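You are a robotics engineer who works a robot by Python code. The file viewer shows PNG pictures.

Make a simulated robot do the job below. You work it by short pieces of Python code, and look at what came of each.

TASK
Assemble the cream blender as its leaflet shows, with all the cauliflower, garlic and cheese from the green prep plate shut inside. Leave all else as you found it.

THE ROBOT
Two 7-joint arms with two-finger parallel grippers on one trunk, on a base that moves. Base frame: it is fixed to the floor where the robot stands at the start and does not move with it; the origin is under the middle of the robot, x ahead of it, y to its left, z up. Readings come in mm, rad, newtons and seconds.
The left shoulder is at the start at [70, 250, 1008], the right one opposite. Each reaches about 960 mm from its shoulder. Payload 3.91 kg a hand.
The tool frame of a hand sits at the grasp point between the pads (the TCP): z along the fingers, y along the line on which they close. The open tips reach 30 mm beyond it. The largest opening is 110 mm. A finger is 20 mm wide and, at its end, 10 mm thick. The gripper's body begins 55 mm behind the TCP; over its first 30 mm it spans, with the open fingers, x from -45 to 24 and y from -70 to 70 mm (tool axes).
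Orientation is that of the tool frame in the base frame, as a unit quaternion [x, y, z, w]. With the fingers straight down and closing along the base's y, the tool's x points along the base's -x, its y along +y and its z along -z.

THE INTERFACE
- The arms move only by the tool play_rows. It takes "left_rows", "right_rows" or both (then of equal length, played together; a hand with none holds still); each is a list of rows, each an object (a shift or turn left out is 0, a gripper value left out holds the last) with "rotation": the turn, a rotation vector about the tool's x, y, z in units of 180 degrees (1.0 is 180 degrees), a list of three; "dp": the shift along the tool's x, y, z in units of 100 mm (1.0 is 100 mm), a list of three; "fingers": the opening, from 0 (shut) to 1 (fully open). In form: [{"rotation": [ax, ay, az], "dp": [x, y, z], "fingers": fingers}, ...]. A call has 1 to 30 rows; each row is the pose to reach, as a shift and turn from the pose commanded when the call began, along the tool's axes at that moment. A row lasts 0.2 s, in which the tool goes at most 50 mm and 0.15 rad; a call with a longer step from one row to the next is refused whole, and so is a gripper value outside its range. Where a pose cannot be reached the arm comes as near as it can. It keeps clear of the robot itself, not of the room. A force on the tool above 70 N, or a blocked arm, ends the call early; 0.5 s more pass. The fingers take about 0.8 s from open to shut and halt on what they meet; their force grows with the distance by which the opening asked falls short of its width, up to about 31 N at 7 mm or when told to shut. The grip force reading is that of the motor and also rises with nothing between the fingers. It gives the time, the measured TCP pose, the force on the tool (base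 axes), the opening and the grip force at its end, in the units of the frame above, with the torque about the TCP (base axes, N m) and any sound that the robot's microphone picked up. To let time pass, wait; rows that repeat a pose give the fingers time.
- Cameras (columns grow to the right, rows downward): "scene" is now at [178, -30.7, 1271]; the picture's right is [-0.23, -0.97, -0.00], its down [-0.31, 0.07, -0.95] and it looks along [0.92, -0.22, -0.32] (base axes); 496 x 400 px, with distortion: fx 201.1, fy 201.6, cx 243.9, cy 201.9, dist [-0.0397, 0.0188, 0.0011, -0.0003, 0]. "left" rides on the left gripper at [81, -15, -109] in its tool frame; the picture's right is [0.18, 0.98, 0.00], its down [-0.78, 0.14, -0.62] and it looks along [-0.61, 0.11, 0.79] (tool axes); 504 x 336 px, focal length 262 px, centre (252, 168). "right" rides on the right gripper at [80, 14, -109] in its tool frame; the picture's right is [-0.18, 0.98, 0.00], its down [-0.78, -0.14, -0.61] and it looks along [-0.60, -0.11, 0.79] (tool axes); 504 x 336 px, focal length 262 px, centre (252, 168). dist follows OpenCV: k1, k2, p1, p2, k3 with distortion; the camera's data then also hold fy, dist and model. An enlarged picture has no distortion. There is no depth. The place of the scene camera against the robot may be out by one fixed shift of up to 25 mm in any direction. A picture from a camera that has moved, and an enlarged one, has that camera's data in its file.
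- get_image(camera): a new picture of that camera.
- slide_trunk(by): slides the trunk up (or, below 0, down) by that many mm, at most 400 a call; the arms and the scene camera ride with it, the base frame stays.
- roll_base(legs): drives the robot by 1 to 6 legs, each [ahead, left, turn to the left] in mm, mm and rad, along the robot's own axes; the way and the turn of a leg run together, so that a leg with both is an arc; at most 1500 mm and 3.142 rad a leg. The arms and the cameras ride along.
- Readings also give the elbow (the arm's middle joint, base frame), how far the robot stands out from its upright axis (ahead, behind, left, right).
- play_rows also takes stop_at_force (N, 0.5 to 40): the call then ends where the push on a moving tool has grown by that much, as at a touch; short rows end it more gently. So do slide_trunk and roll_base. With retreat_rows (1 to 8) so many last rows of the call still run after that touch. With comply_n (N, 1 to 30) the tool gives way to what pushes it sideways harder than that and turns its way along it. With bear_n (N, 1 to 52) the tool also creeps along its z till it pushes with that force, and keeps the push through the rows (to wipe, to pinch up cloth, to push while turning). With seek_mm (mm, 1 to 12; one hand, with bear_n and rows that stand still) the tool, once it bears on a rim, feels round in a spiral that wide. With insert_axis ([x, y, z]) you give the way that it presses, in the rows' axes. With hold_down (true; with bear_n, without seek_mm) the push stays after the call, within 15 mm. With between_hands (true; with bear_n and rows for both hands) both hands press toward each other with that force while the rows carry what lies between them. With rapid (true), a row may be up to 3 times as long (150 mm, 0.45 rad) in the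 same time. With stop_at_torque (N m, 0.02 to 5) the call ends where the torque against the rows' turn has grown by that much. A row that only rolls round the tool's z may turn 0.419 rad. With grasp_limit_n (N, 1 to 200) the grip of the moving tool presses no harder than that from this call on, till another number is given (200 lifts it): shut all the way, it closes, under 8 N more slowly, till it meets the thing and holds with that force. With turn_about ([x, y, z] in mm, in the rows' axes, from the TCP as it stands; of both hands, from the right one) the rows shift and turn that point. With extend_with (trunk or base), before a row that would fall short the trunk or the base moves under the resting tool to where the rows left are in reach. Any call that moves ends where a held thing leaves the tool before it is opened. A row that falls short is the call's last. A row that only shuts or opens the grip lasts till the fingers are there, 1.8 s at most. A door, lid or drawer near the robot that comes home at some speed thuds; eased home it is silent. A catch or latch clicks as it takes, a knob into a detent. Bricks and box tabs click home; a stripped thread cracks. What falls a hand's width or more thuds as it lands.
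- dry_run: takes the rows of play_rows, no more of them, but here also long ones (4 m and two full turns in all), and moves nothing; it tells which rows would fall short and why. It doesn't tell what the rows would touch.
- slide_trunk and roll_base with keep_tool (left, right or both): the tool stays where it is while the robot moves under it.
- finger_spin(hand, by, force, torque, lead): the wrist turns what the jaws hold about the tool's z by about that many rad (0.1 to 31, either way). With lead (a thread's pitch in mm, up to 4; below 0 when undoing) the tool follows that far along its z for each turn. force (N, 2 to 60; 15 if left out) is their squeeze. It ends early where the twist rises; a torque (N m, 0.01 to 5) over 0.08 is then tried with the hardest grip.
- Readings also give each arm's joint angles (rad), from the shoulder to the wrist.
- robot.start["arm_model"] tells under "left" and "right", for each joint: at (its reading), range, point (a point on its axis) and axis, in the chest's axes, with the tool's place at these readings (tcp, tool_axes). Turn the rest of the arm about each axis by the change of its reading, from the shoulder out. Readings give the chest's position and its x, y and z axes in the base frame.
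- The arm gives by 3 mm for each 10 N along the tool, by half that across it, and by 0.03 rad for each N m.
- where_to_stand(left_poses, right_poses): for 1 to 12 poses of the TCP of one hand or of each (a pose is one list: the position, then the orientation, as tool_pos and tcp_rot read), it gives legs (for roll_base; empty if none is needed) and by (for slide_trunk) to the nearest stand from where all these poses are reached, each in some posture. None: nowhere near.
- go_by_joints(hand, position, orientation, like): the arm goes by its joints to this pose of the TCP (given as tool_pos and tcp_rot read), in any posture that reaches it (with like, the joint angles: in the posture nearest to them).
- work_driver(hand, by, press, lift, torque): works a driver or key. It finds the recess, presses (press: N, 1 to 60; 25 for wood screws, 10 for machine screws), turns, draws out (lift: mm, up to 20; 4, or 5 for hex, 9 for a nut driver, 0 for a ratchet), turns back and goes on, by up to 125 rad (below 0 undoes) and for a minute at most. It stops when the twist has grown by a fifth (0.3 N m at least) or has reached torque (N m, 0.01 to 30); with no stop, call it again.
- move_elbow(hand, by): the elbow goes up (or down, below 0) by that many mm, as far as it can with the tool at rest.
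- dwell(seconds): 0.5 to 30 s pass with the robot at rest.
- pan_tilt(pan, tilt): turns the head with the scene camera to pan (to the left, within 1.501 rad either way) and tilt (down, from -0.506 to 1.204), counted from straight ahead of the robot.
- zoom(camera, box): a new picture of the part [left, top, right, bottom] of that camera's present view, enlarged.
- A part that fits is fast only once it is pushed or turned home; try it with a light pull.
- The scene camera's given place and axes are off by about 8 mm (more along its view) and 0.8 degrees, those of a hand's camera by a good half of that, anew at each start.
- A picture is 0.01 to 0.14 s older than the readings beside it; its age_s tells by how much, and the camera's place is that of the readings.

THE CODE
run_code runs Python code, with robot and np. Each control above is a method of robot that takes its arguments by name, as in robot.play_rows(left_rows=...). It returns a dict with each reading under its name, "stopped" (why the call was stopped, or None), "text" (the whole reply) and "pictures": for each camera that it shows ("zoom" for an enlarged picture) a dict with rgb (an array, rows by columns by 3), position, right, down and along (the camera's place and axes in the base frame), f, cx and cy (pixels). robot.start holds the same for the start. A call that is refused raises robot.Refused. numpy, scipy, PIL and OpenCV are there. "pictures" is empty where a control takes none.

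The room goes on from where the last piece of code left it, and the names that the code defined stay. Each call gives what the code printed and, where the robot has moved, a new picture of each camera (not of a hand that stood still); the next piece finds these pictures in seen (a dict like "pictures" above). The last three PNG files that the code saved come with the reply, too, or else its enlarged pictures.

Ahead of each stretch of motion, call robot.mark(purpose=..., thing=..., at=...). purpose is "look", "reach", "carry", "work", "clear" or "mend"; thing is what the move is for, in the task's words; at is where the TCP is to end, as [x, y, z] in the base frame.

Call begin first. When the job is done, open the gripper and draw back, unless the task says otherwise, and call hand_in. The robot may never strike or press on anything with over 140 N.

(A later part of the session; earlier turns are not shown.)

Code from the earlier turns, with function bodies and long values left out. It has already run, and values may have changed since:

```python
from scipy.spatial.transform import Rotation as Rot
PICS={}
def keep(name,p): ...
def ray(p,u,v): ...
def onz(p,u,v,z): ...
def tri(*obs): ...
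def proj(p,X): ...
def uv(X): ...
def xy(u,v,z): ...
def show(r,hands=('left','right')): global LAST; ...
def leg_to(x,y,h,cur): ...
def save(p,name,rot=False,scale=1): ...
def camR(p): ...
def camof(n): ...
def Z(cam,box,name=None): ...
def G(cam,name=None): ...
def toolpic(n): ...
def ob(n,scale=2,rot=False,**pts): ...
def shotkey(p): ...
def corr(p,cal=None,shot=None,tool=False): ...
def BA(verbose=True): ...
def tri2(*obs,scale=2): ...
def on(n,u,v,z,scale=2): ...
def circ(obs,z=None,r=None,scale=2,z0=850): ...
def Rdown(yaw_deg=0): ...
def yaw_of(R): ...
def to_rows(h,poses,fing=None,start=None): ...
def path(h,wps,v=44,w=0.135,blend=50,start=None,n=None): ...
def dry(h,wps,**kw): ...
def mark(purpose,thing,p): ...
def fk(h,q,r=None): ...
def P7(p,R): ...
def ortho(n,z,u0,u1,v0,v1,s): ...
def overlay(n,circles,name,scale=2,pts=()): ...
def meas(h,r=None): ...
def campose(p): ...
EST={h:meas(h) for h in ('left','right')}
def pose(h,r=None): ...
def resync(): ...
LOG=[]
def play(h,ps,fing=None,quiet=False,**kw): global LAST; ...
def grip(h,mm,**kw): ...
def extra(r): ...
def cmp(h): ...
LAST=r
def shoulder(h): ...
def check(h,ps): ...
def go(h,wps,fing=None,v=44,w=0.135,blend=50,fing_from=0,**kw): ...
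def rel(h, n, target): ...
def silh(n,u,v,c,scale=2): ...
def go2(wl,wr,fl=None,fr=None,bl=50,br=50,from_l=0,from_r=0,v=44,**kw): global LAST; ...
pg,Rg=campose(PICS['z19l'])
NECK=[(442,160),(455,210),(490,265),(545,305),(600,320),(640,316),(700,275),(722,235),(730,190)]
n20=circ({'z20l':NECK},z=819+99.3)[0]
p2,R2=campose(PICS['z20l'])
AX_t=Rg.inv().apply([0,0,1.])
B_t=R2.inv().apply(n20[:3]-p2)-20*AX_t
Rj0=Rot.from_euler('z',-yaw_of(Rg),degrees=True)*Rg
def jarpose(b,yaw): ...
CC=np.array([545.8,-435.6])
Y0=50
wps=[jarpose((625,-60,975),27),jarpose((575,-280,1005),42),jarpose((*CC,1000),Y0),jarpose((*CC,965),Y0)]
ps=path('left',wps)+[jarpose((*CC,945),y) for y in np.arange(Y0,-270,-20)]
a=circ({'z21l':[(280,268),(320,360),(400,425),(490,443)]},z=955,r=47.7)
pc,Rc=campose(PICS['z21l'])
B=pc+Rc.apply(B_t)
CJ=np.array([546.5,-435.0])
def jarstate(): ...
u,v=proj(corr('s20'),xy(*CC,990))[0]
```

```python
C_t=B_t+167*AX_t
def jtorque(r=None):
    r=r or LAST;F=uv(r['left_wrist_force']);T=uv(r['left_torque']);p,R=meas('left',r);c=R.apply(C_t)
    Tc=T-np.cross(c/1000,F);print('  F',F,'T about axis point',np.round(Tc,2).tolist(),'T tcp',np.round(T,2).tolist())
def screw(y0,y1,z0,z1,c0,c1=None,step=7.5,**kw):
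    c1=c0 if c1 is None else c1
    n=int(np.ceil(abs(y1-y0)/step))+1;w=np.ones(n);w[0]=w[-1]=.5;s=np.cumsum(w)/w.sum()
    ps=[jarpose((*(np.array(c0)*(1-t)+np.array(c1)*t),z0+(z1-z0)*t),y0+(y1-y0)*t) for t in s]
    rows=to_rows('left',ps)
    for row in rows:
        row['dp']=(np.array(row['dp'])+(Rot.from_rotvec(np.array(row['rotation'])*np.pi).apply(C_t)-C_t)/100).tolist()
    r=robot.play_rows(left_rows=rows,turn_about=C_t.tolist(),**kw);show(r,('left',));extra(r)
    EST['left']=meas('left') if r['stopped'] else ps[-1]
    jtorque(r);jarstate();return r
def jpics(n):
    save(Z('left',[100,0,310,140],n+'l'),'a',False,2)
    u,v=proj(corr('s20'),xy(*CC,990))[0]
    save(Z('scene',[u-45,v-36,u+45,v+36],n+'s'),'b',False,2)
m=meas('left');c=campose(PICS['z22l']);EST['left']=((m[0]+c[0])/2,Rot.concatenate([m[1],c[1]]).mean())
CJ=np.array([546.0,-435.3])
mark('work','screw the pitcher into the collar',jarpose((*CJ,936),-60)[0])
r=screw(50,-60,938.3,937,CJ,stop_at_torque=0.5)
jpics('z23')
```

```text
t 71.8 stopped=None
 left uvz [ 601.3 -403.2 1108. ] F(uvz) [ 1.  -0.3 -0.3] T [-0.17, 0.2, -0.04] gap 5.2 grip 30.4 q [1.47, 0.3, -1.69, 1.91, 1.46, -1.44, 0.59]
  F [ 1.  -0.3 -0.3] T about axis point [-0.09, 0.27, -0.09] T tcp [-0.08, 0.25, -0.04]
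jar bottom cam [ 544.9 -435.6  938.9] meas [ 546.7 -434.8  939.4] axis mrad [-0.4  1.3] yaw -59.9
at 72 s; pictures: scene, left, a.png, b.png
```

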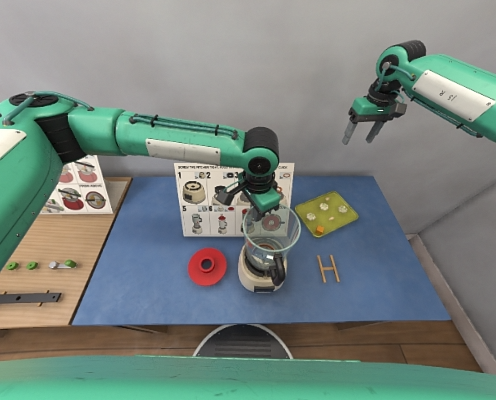

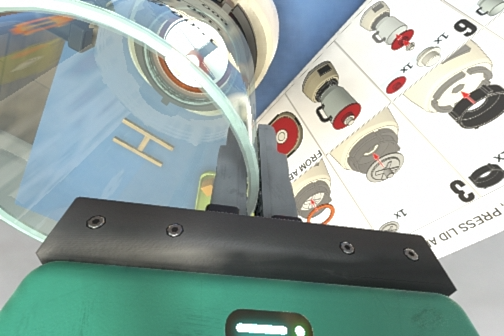

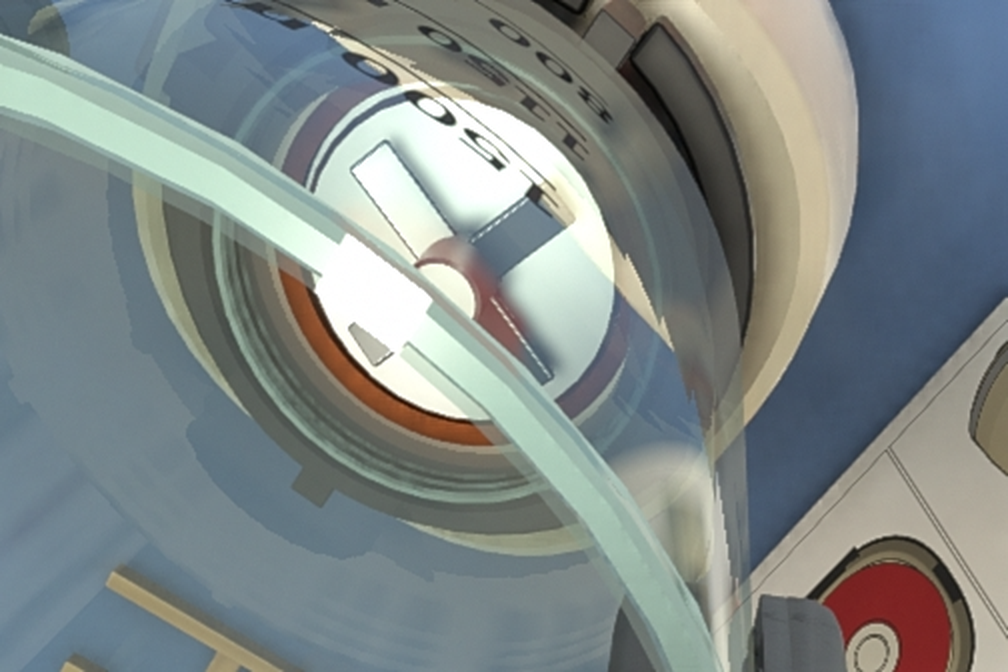

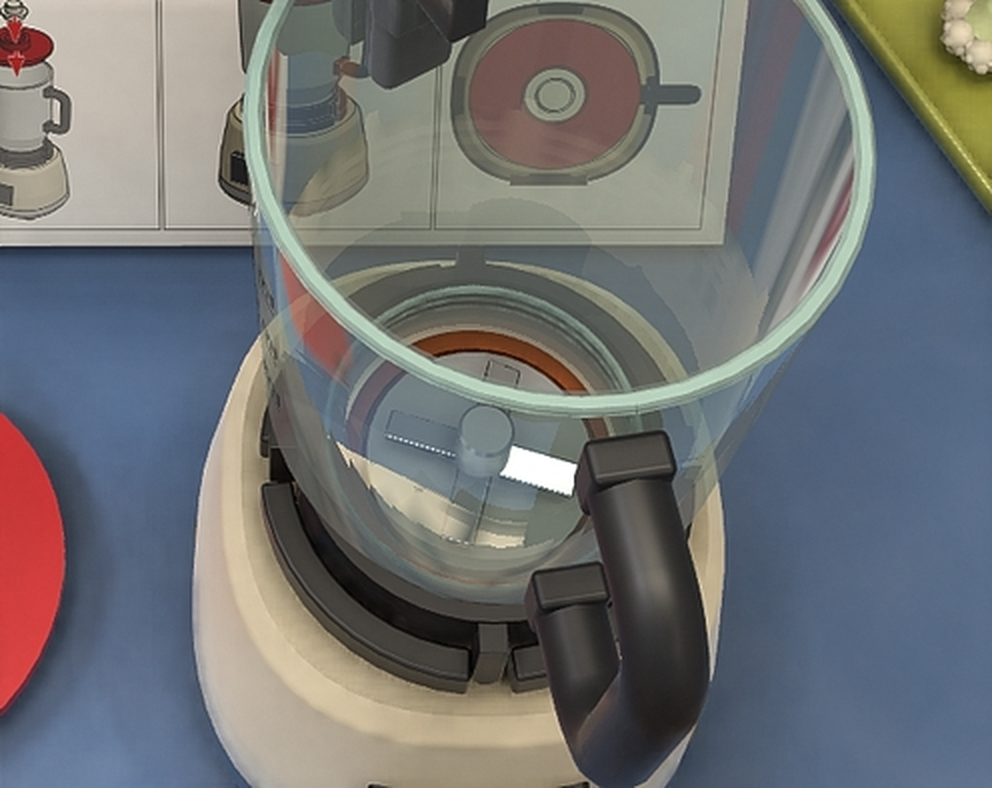

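```python
for y1 in (-275,-268,-260,-250):
    if check('left',[jarpose((*CJ,936),y) for y in np.linspace(-70,y1-4,20)]): break
print(y1)
mark('work','screw the pitcher into the collar',jarpose((*CJ,935),y1)[0])
r=screw(-60,y1,937,934.8,CJ,stop_at_torque=0.5)
jpics('z24')
```

```text
rows 20 wrist dist 404..529 
-275
t 78.4 stopped=None
 left uvz [ 480.8 -430.  1105.3] F(uvz) [ 1.3 -1.5  2.5] T [-0.07, 0.24, -0.1] gap 5.2 grip 31.0 q [1.6, 0.11, -1.85, 2.15, 1.39, -1.34, -2.73]
  F [ 1.3 -1.5  2.5] T about axis point [0.05, 0.41, -0.01] T tcp [0.03, 0.25, -0.1]
jar bottom cam [ 546.6 -436.6  936.8] meas [ 544.2 -436.7  937. ] axis mrad [-3.8  4.4] yaw 84.7
at 78 s; pictures: scene, left, a.png, b.png
```

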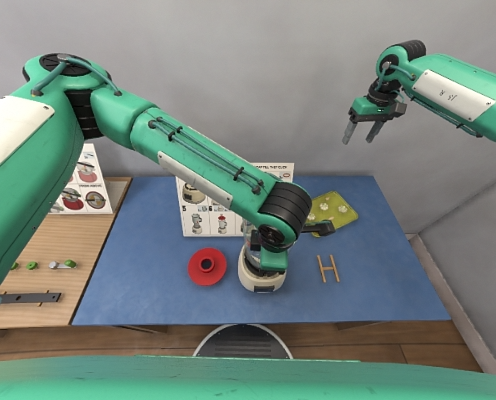

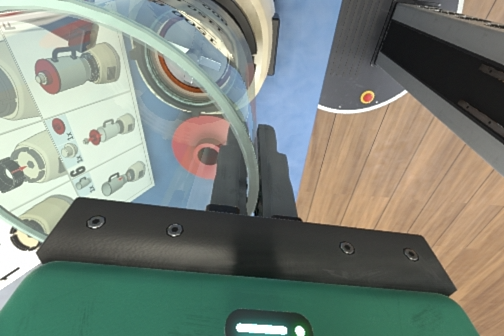

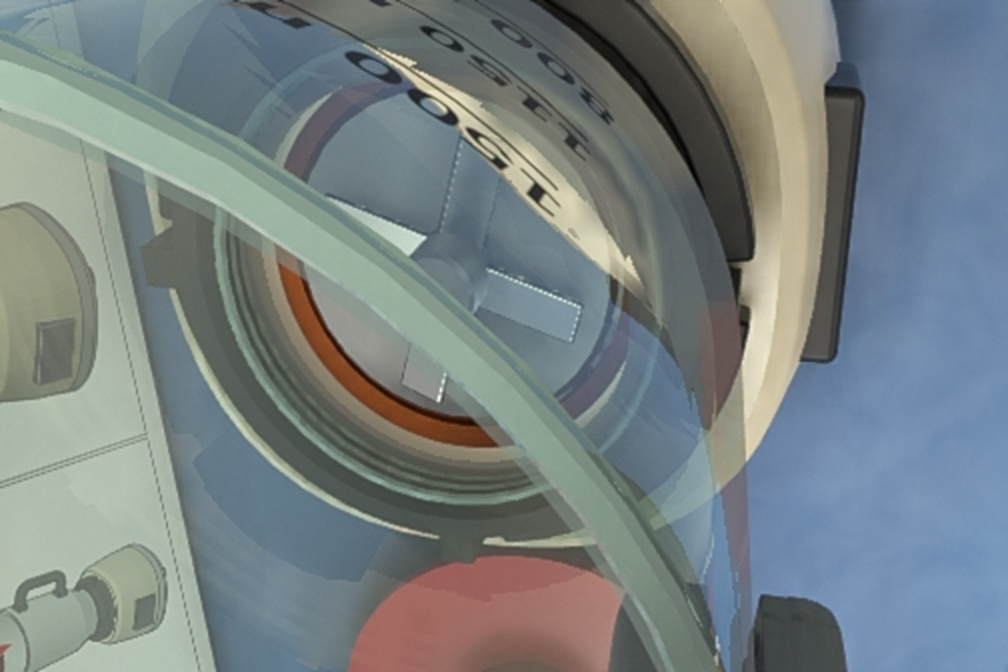

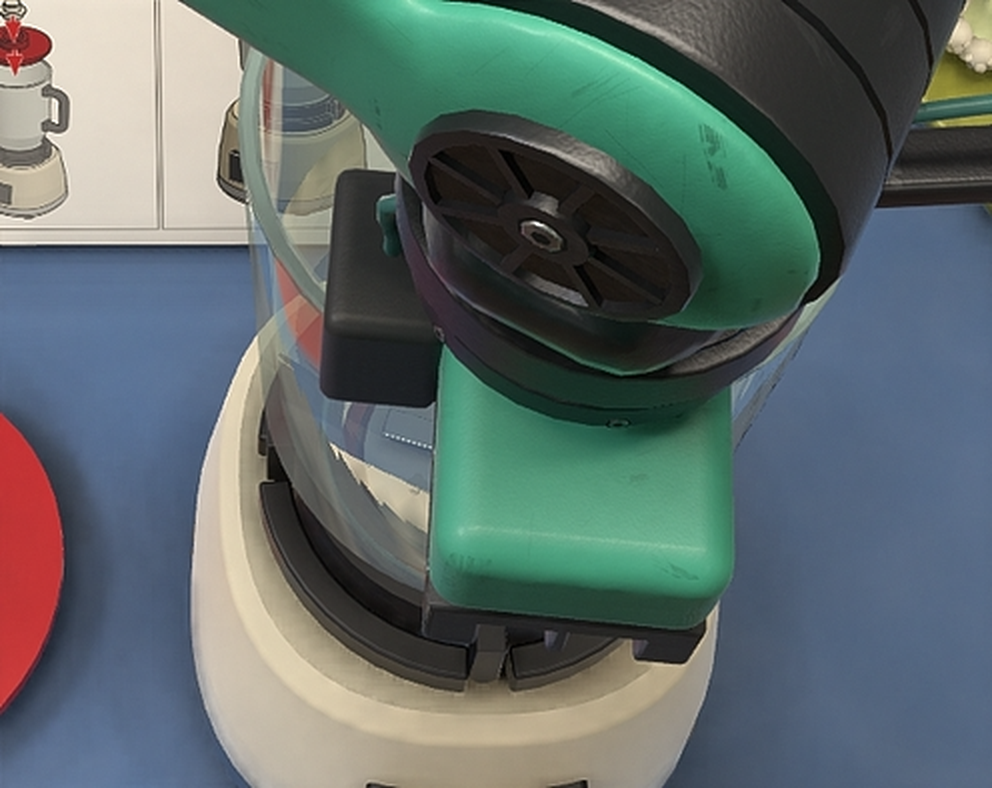

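```python
mark('reach','pitcher (new grip for the next stroke)',jarpose((*CJ,937),50)[0])
p,R=pose('left')
ps=[(p,R)]+[(p+R.apply([0,0,-d]),R) for d in (15,50,74)]
pt=ps[-1][0];tot=np.radians(315);w=np.ones(15);w[0]=w[-1]=.5
for s in np.cumsum(w)/w.sum(): ps.append((pt,R*Rot.from_rotvec([0,0,-tot*s])))
pe,Re=jarpose((545.6,-435.8,937),50)
ps+=path('left',[(pe+Re.apply([0,0,-70]),Re),(pe,Re)],v=25,blend=8,start=ps[-1])
print(len(ps),yaw_of(ps[18][1]))
if check('left',ps):
    r=play('left',ps,30)
    jarstate()
save(Z('left',[0,0,330,220],'z25l'),'a',False,2)
```

```text
25 39.97533839646748
  rows 25 wrist dist 377..405 
t 85.0 stopped=None
 left uvz [ 497.3 -396.4 1103.9] F(uvz) [-0.1  0.9  0.4] T [0.0, -0.01, 0.01] gap 30.4 grip 0.1 q [1.6, 0.23, -1.86, 2.19, 1.38, -1.32, 2.88]
jar bottom cam [ 546.2 -437.5  934.6] meas [ 544.8 -436.4  934.9] axis mrad [ 5.3 -4.6] yaw 50.2
at 85 s; pictures: scene, left, a.png
```

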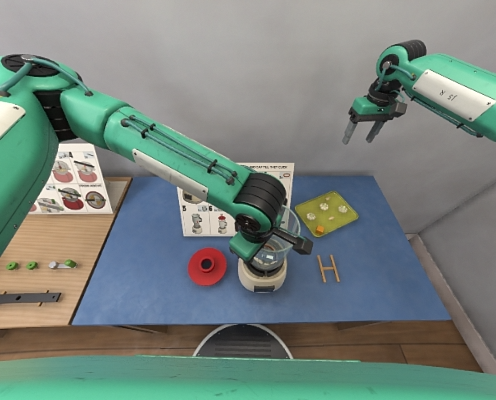

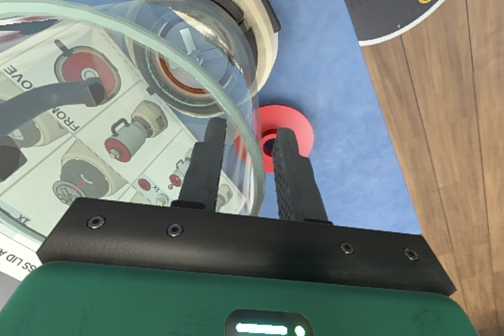

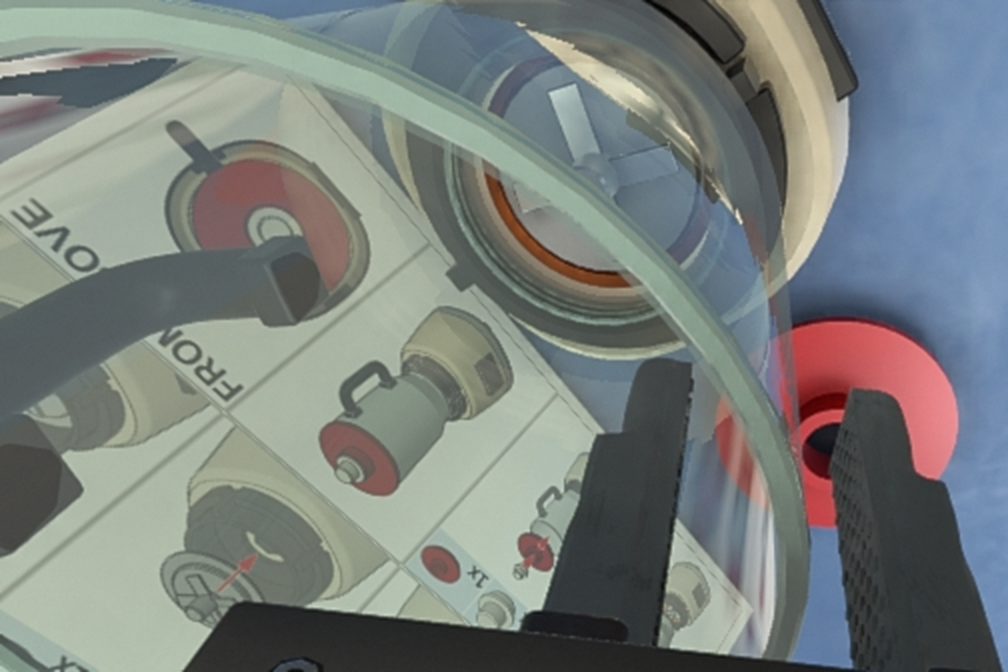

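```python
def avgsync(h):
    m=meas(h);c=campose(G(h));EST[h]=((m[0]+c[0])/2,Rot.concatenate([m[1],c[1]]).mean())
avgsync('left')
CJ=np.array([545.6,-435.5])
e=jarpose((*CJ,937),50)
r=play('left',[e,e],[None,0]);jtorque()
mark('work','screw the pitcher tight',jarpose((*CJ,935),-160)[0])
r=screw(50,-165,936,933.5,CJ,stop_at_torque=0.5)
jpics('z26')
```

```text
t 86.1 stopped=None
 left uvz [ 496.8 -394.9 1107.5] F(uvz) [-0.9  1.3  1.2] T [-0.02, -0.09, 0.02] gap 5.1 grip 31.1 q [1.61, 0.23, -1.86, 2.21, 1.38, -1.32, 2.88]
  F [-0.9  1.3  1.2] T about axis point [-0.01, -0.02, -0.01] T tcp [-0.05, -0.08, 0.02]
t 88.8 stopped=stopped in row 8 (left hand): the torque grew by the amount asked; the commanded pose is now the measured one
 left uvz [ 542.4 -370.9 1108.2] F(uvz) [-2.8  0.4  3. ] T [0.03, -0.05, 0.42] gap 8.0 grip 31.1 q [1.65, 0.34, -1.9, 2.14, 1.46, -1.22, 1.83]
    stopped in row 8 (left hand) : the torque grew by the amount asked; the commanded pose is now the measured one
  F [-2.8  0.4  3. ] T about axis point [0.2, -0.06, 0.59] T tcp [0.01, -0.06, 0.42]
jar bottom cam [ 542.8 -435.5  941. ] meas [ 542.2 -435.6  940.2] axis mrad [6.6 7.3] yaw 0.9
at 89 s; pictures: scene, left, a.png, b.png
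```

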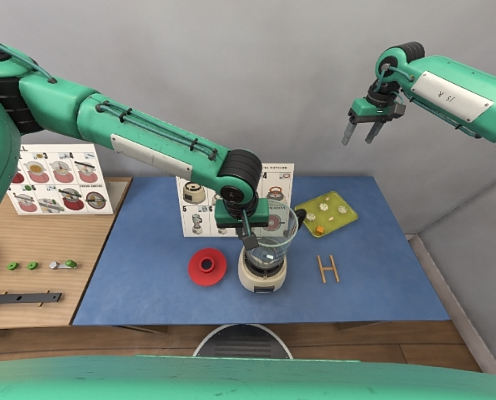

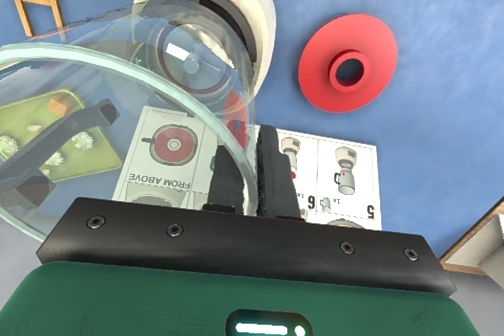

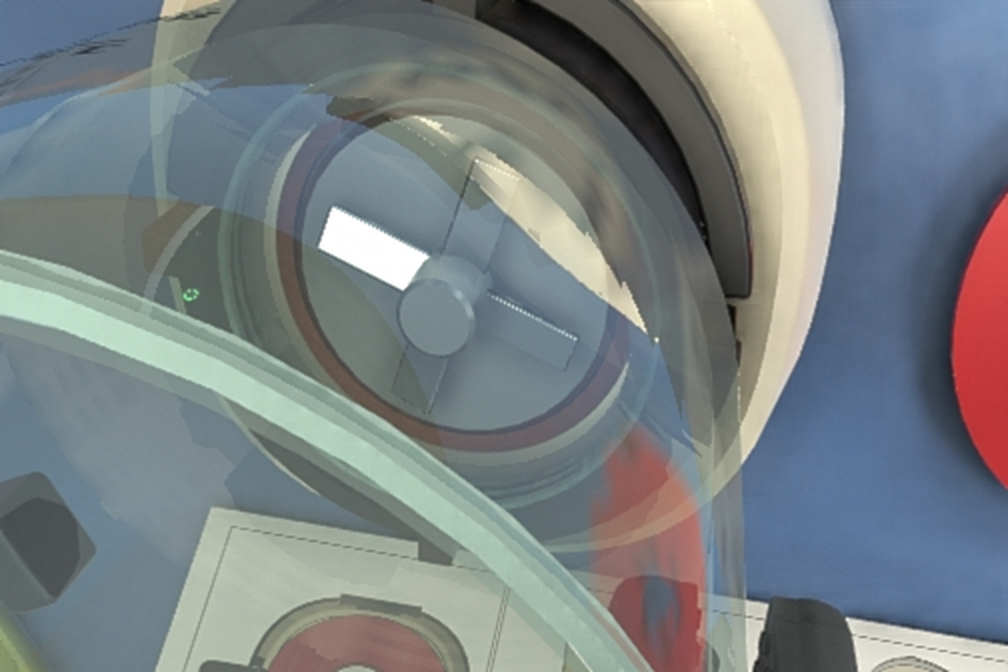

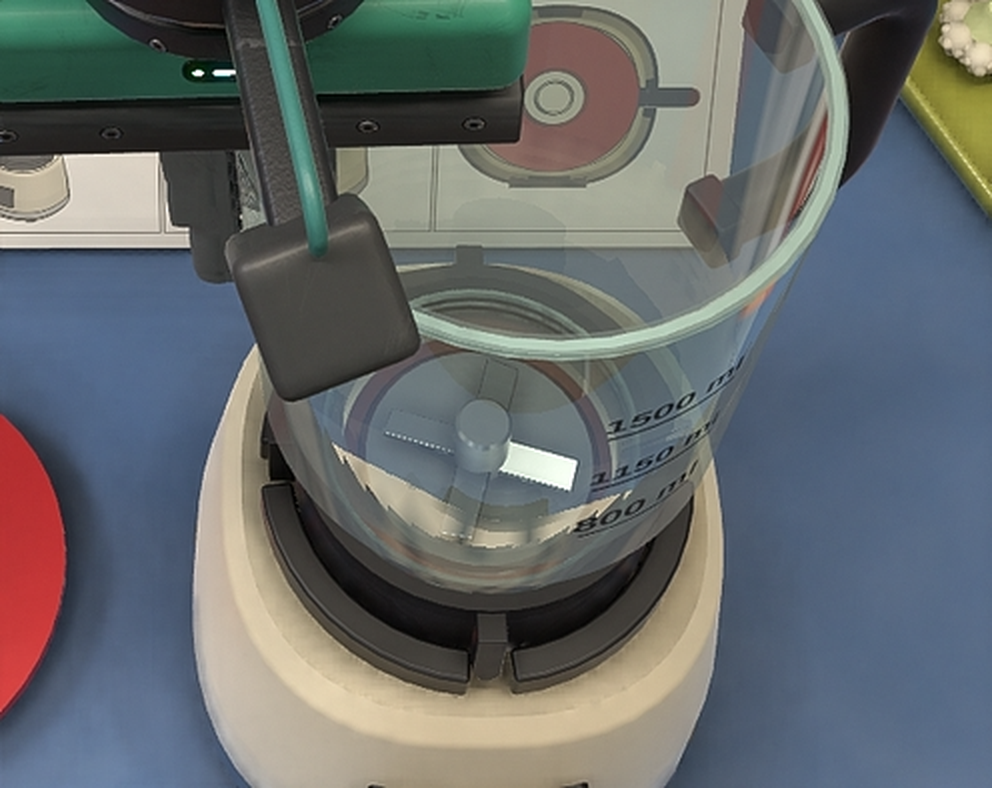

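```python
print(LAST['text'])
print('rim now',circ({'z26s':[(420,333),(480,352),(560,359),(660,345),(760,300),(825,230),(850,130),(835,60)]},r=68.5,z0=1130))
print('rim z23',circ({'z23s':[(243,110),(275,230),(360,335),(480,400),(600,418),(730,385),(830,300),(876,160),(850,50)]},r=68.5,z0=1130))
print('rim z25',circ({'z25l':[(280,6),(460,78),(600,170),(715,290),(785,415),(809,520),(808,600),(795,660)]},r=68.5,z0=1130))
print('hub',tri2(('z26s',484,425),('z26l',435,317)))
u,v=proj(corr('s20'),xy(*CC,1000))[0]
save(Z('scene',[u-65,v-60,u+65,v+44],'z26s2'),'a',False,2)
u,v=proj(corr('s20'),xy(485,-436,940))[0]
save(Z('scene',[u-25,v-20,u+25,v+20],'z26s3'),'b',False,2)
save(Z('left',[0,0,330,220],'z26l2'),'c',False,2)
```

```text
t: 88.8
left_tool_pos: [643.2, -134.3, 1108.2]
left_tcp_rot: [-0.204, 0.979, -0.026, 0.004]
left_wrist_force: [-2.7, -0.7, 3.0]
left_torque: [0.03, -0.05, 0.42]
left_finger_gap: 8.0
left_grip_force: 31.1
left_joint angles: [1.653, 0.34, -1.901, 2.142, 1.457, -1.223, 1.831]
left_elbow: [562.4, 222.7, 1408.0]
right_tool_pos: [1049.0, -346.2, 1187.3]
right_tcp_rot: [-0.264, 0.964, -0.001, -0.002]
right_wrist_force: [0.7, -0.1, 0.2]
right_torque: [0.0, 0.01, 0.01]
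right_finger_gap: 69.6
right_grip_force: 0.0
right_joint angles: [1.433, 0.789, -1.356, 1.365, -1.691, 1.663, -2.731]
right_elbow: [812.3, -634.4, 1349.9]
left joints allow a turn about the tool's z of: [4.712, -1.222]
trunk travel left (down, up): [-820.0, 120.0]
robot x, y, heading: [279.3, -286.2, 0.384]
stands out: [746.0, 290.0, 438.0, 600.0]
chest position: [283.9, -287.0, 1385.8]
chest axes: [[0.9267, 0.3757, -0.0041], [-0.3757, 0.9267, 0.0011], [0.0043, 0.0005, 1.0]]
head pan, tilt: [-0.002, 0.922]
stopped in row 8 (left hand): the torque grew by the amount asked; the commanded pose is now the measured one
rim now (array([ 563.4, -436.7, 1121.7,   68.5]), 0.71)
rim z23 (array([ 547.7, -438.6, 1129.3,   68.5]), 0.38)
rim z25 (array([ 546.2, -436.5, 1129.4,   68.5]), 0.38)
hub (array([ 552.1, -438.9,  950.1]), [0.2, 0.2])
at 89 s; pictures: a.png, b.png, c.png
```

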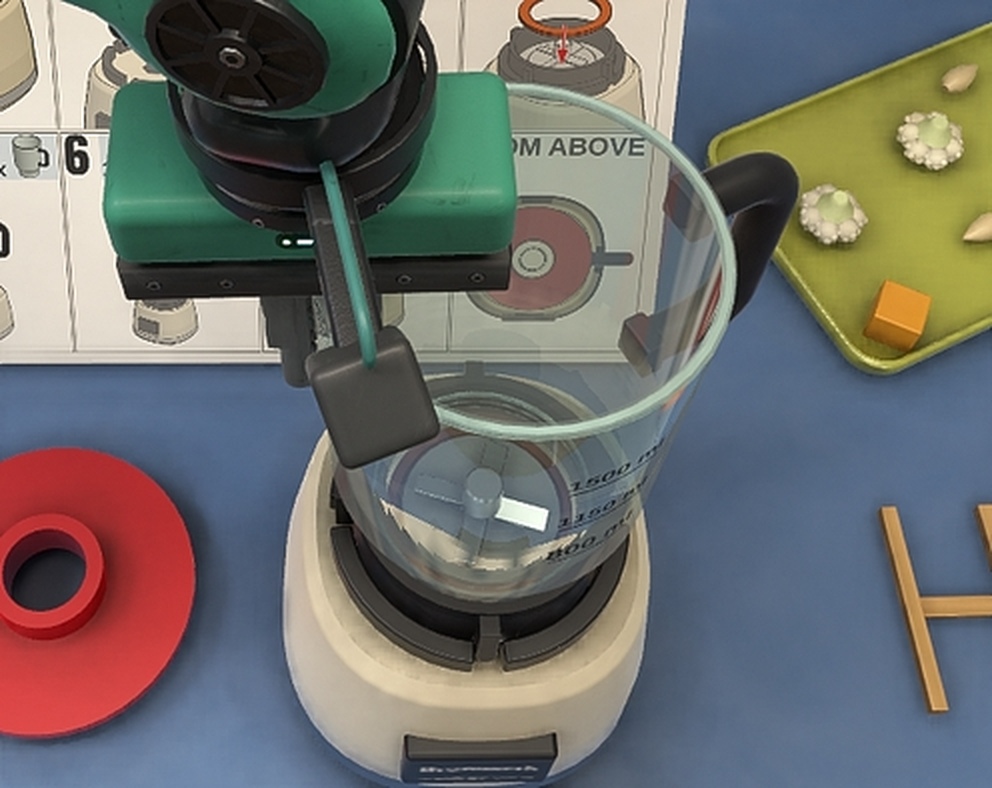

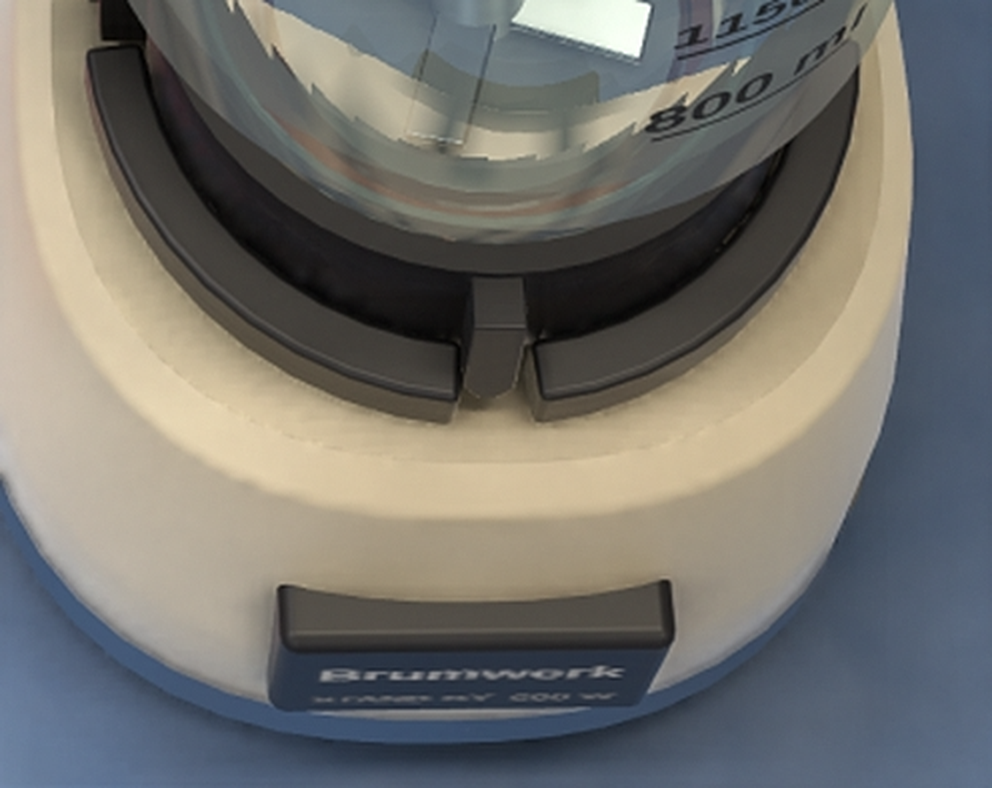

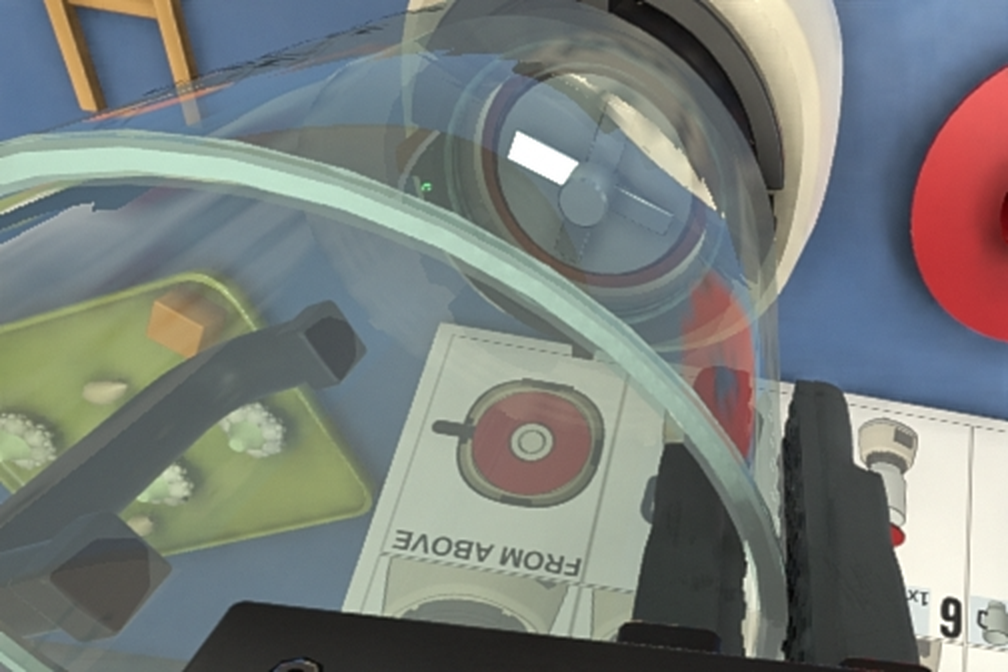

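```python
q=corr('z2l_f1',tool=True)
for uu,vv in [(130,395),(275,380),(330,290),(440,150),(500,126)]:
    o,d=ray(q,uu/2,vv/2);print(o+d*(10-o[0])/d[0])
avgsync('left')
mark('mend','pitcher (set upright in the socket)',jarpose((*CJ,937),13)[0])
ps=[jarpose((545.3,-435.8,938.5-1.5*t),1+12*t) for t in np.linspace(0,1,7)[1:]]
r=play('left',ps,grasp_limit_n=10);jtorque();jarstate()
save(Z('left',[0,0,330,220],'z27l'),'a',False,2)
u,v=proj(corr('s20'),xy(485,-436,940))[0]
save(Z('scene',[u-25,v-20,u+25,v+20],'z27s3'),'b',False,2)
```

```text
[ 10.  -68.7   0.6]
[ 10.  -63.8   3.3]
[ 10.  -64.3  11.4]
[ 10.  -64.1  25.9]
[ 10.  -62.3  29.3]
t 90.5 stopped=None
 left uvz [ 529.8 -372.8 1105.5] F(uvz) [1.8 2.2 0.2] T [0.0, 0.03, 0.02] gap 5.5 grip 7.8 q [1.64, 0.32, -1.9, 2.16, 1.42, -1.25, 2.09]
  F [1.8 2.2 0.2] T about axis point [0.02, 0.03, -0.12] T tcp [0.01, 0.03, 0.02]
jar bottom cam [ 545.1 -435.7  938.5] meas [ 543.3 -434.6  937. ] axis mrad [-2.1  0.9] yaw 12.4
at 90 s; pictures: scene, left, a.png, b.png
```

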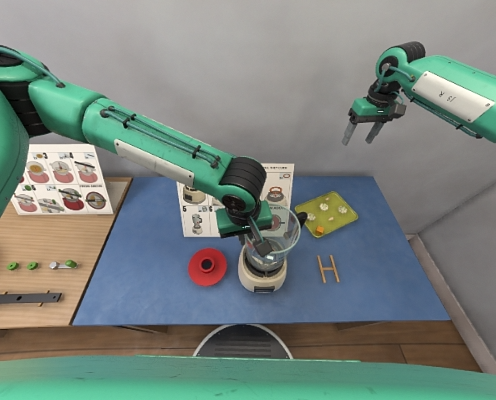

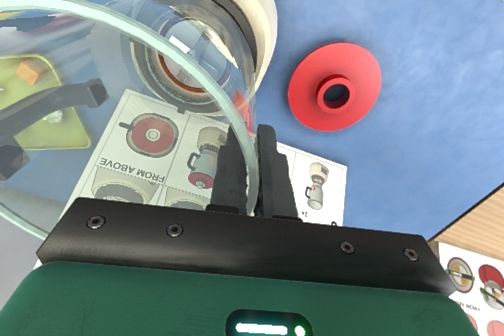

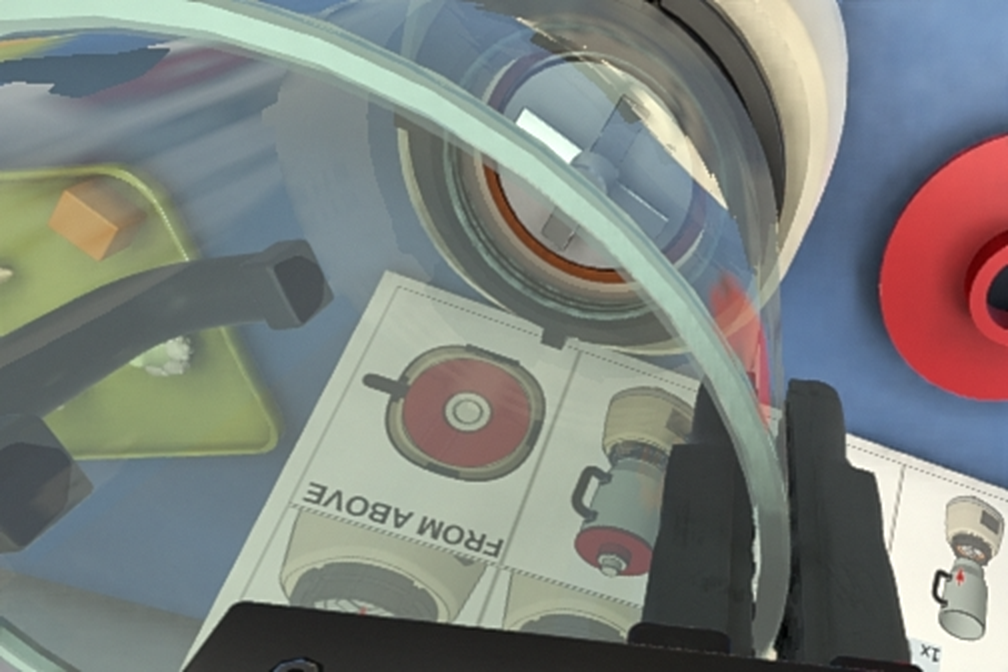

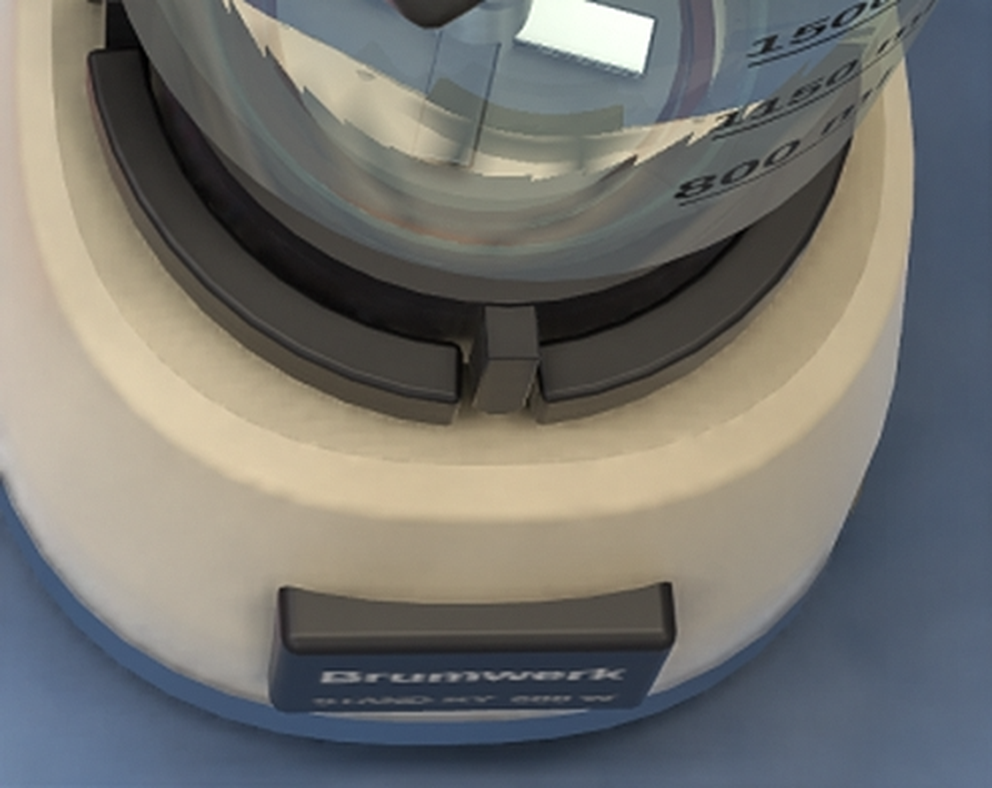

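```python
mark('reach','pitcher (central grip to tighten)',(*CJ,1138))
grip('left',26,grasp_limit_n=200)
avgsync('left');p,R=pose('left')
CJ=np.array([545.8,-436.0])
r=go('left',[(p+R.apply([0,0,-78]),R),((*CJ,1183),Rdown(12)),((*CJ,1138),Rdown(12))],v=30,blend=12,fing=84,fing_from=4)
cmp('left')
save(G('left','s28l'),'a',False,2)
```

```text
t 91.0 stopped=None
 left uvz [ 529.2 -373.1 1105.5] F(uvz) [-0.8  0.2 -0.9] T [0.0, -0.05, 0.03] gap 26.2 grip 0.1 q [1.64, 0.32, -1.9, 2.17, 1.42, -1.24, 2.08]
    left_mean force : [0.23, 0.95, -0.16]
    right_mean force : [0.2, 0.12, 0.01]
  rows 8 wrist dist 389..455 
t 93.1 stopped=None
 left uvz [ 543.9 -433.9 1134.8] F(uvz) [-0.  -0.1 -0.1] T [0.0, -0.02, -0.05] gap 83.7 grip 0.0 q [1.69, 0.16, -1.83, 2.0, 1.57, -1.3, 2.05]
est [ 545.1 -435.3 1136.9] yaw 11.95 z axis mrad [-0.6  1.5]
meas [ 543.9 -433.9 1134.8] yaw 11.87 z axis mrad [-1.6  4.2]
cam [ 546.7 -434.3 1135.9] yaw 11.81 z axis mrad [-0.8  2.5]
at 93 s; pictures: scene, left, a.png
```

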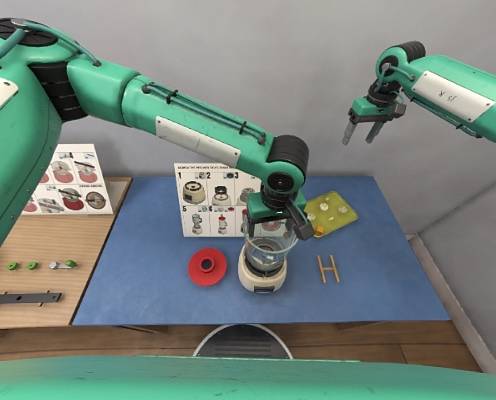

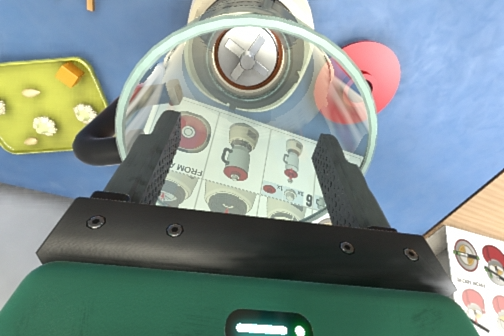

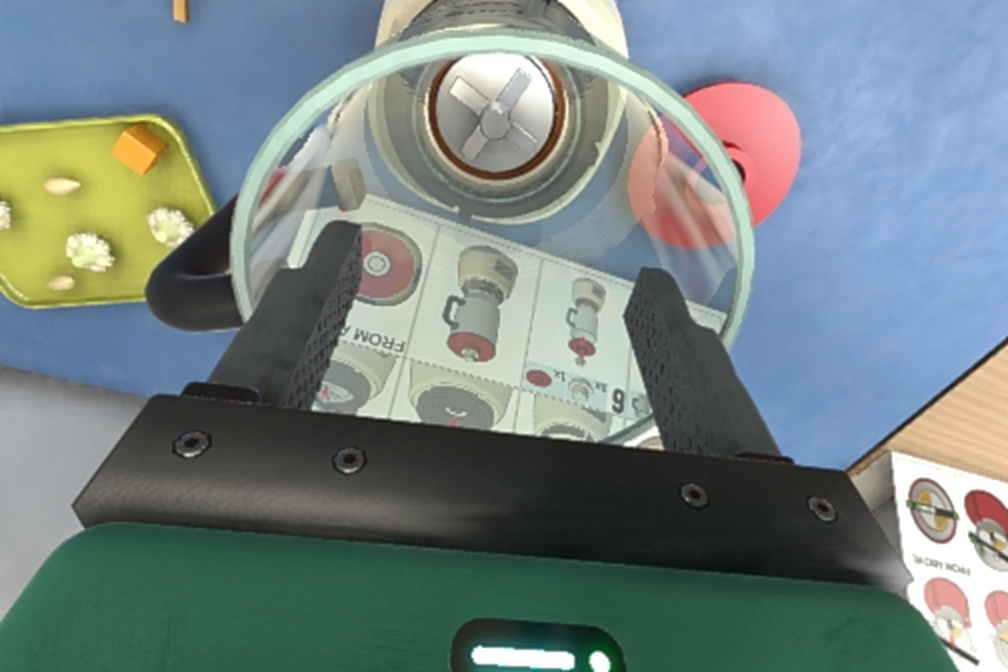

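```python
c=circ({'s28l':[(230,250),(250,165),(320,80),(400,40),(490,28),(590,42),(690,105),(740,185),(756,265),(740,335)]},r=68.5,z0=1130);print(c)
t=rel('left','s28l',(c[0][0],c[0][1],c[0][2]+9.5));print(t)
R=pose('left')[1]
r=play('left',[(t,R)]*3,[None,97,110])
cmp('left')
save(G('left','s29l'),'a',False,2)
```

```text
(array([ 546.8, -435.9, 1129.7,   68.5]), 0.37)
[ 545.2 -437.  1140.2]
t 98.8 stopped=None
 left uvz [ 547.5 -435.6 1139.5] F(uvz) [-0.7  1.5 -0.8] T [-0.04, 0.01, 0.04] gap 105.3 grip 0.1 q [1.69, 0.15, -1.83, 1.99, 1.58, -1.31, 2.04]
    left_mean force : [-1.04, 1.01, -1.02]
    right_mean force : [-0.02, 0.0, -0.02]
est [ 546.  -436.5 1140. ] yaw 11.92 z axis mrad [-1.6  2.5]
meas [ 547.5 -435.6 1139.5] yaw 11.87 z axis mrad [-3.6  4.4]
cam [ 547.4 -437.  1138.5] yaw 11.78 z axis mrad [-4.4  5.1]
at 99 s; pictures: scene, left, a.png
```

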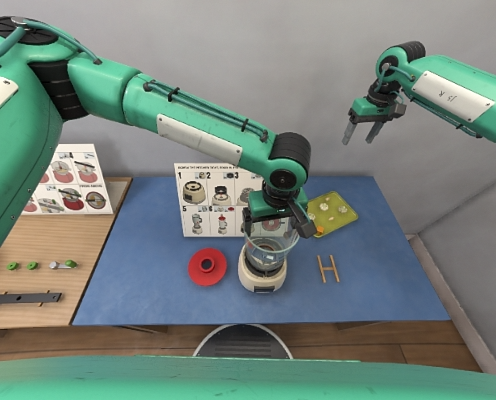

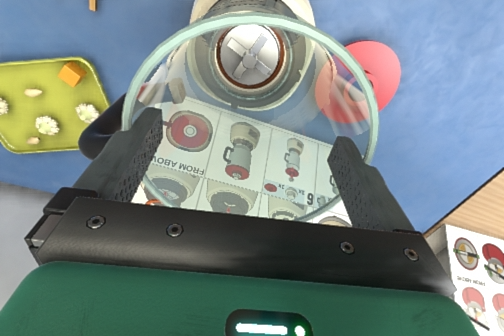

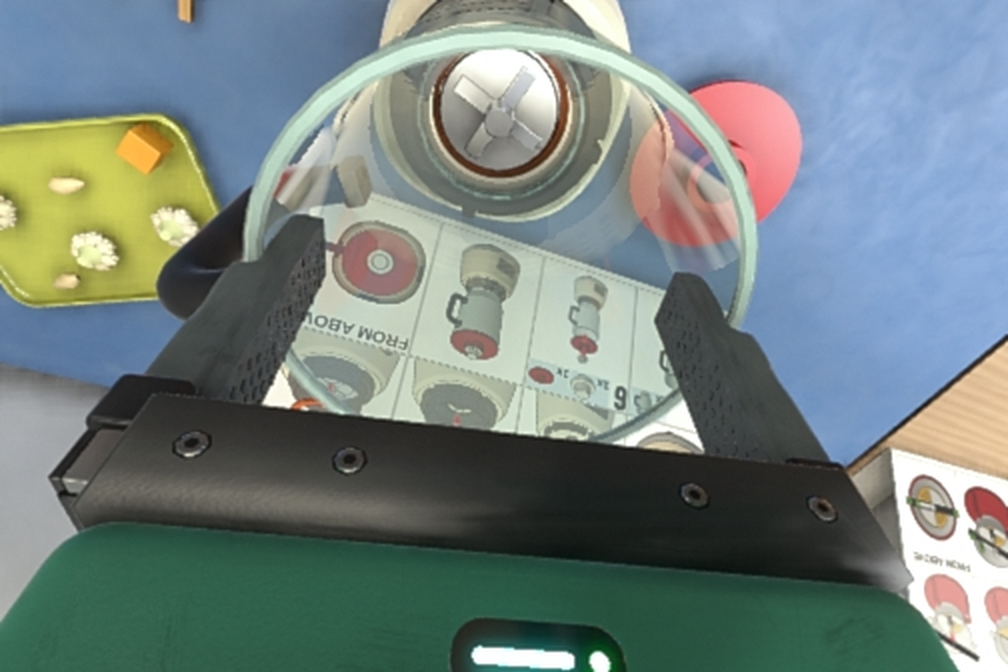

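```python
mark('work','screw the pitcher tight',pose('left')[0])
def twist(deg,step,lim):
    p,R=pose('left');n=int(np.ceil(abs(deg)/step))
    r=play('left',[(p,Rot.from_euler('z',deg*(i+1)/n,degrees=True)*R) for i in range(n)],stop_at_torque=lim)
    cmp('left');return r
u,v=proj(corr('s20'),xy(*CC,1000))[0];BOX=[u-65,v-60,u+65,v+44]
Z('scene',BOX,'z29s')
r=twist(-30,2,1.0)
save(G('left','s30l'),'a',False,2)
save(np.hstack([PICS['z29s']['rgb'],Z('scene',BOX,'z30s')['rgb']]),'b',False,1.5)
```

```text
t 99.8 stopped=stopped in row 3 (left hand): the torque grew by the amount asked; the commanded pose is now the measured one
 left uvz [ 548.2 -436.9 1138.9] F(uvz) [-1.5  1.4 -0.8] T [-0.06, -0.06, 0.03] gap 105.2 grip 0.0 q [1.69, 0.16, -1.82, 1.99, 1.58, -1.31, 2.01]
    stopped in row 3 (left hand) : the torque grew by the amount asked; the commanded pose is now the measured one
est [ 548.2 -436.9 1138.9] yaw 10.56 z axis mrad [-3.6  4.4]
meas [ 548.2 -436.9 1138.9] yaw 10.56 z axis mrad [-3.6  4.4]
cam [ 548.3 -437.3 1139.1] yaw 10.56 z axis mrad [-8.   3.4]
at 100 s; pictures: scene, a.png, b.png
```

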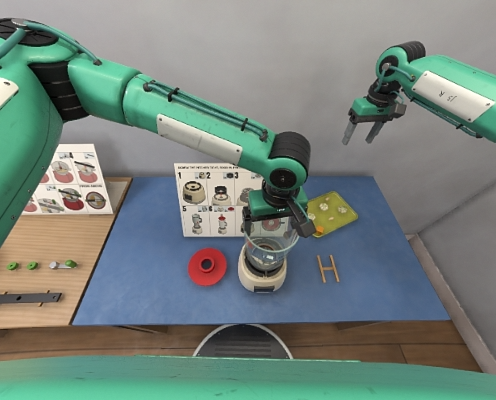

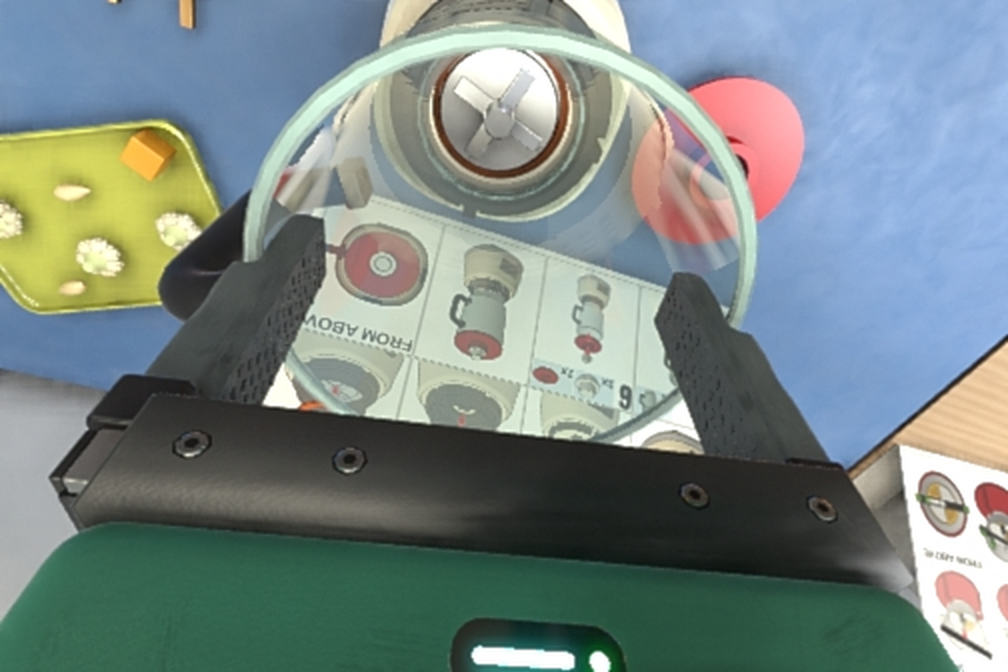

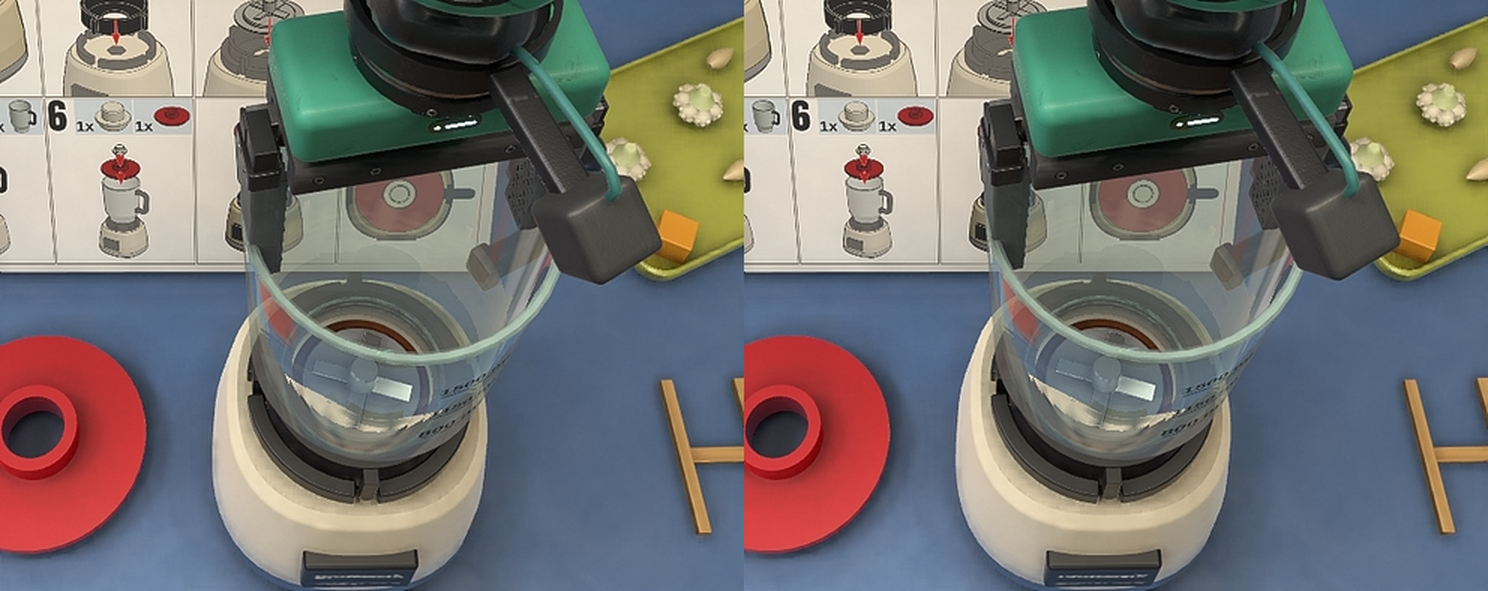

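```python
r=twist(-15,1.5,1.8)
save(G('left','s31l'),'a',False,2)
save(np.hstack([PICS['z30s']['rgb'],Z('scene',BOX,'z31s')['rgb']]),'b',False,1.5)
save(Z('left',[175,10,325,110],'z31l'),'c',False,2)
```

```text
t 101.0 stopped=stopped in row 4 (left hand): the torque grew by the amount asked; the commanded pose is now the measured one
 left uvz [ 548.3 -436.4 1138.7] F(uvz) [-0.6  1.  -0.7] T [-0.05, -0.09, 0.0] gap 105.3 grip 0.2 q [1.68, 0.16, -1.82, 1.99, 1.58, -1.32, 2.0]
    stopped in row 4 (left hand) : the torque grew by the amount asked; the commanded pose is now the measured one
est [ 548.3 -436.4 1138.7] yaw 9.47 z axis mrad [-7.9  0.9]
meas [ 548.3 -436.4 1138.7] yaw 9.47 z axis mrad [-7.9  0.9]
cam [ 549.4 -438.  1139.4] yaw 9.47 z axis mrad [-7.5  1.7]
at 101 s; pictures: scene, a.png, b.png, c.png
```

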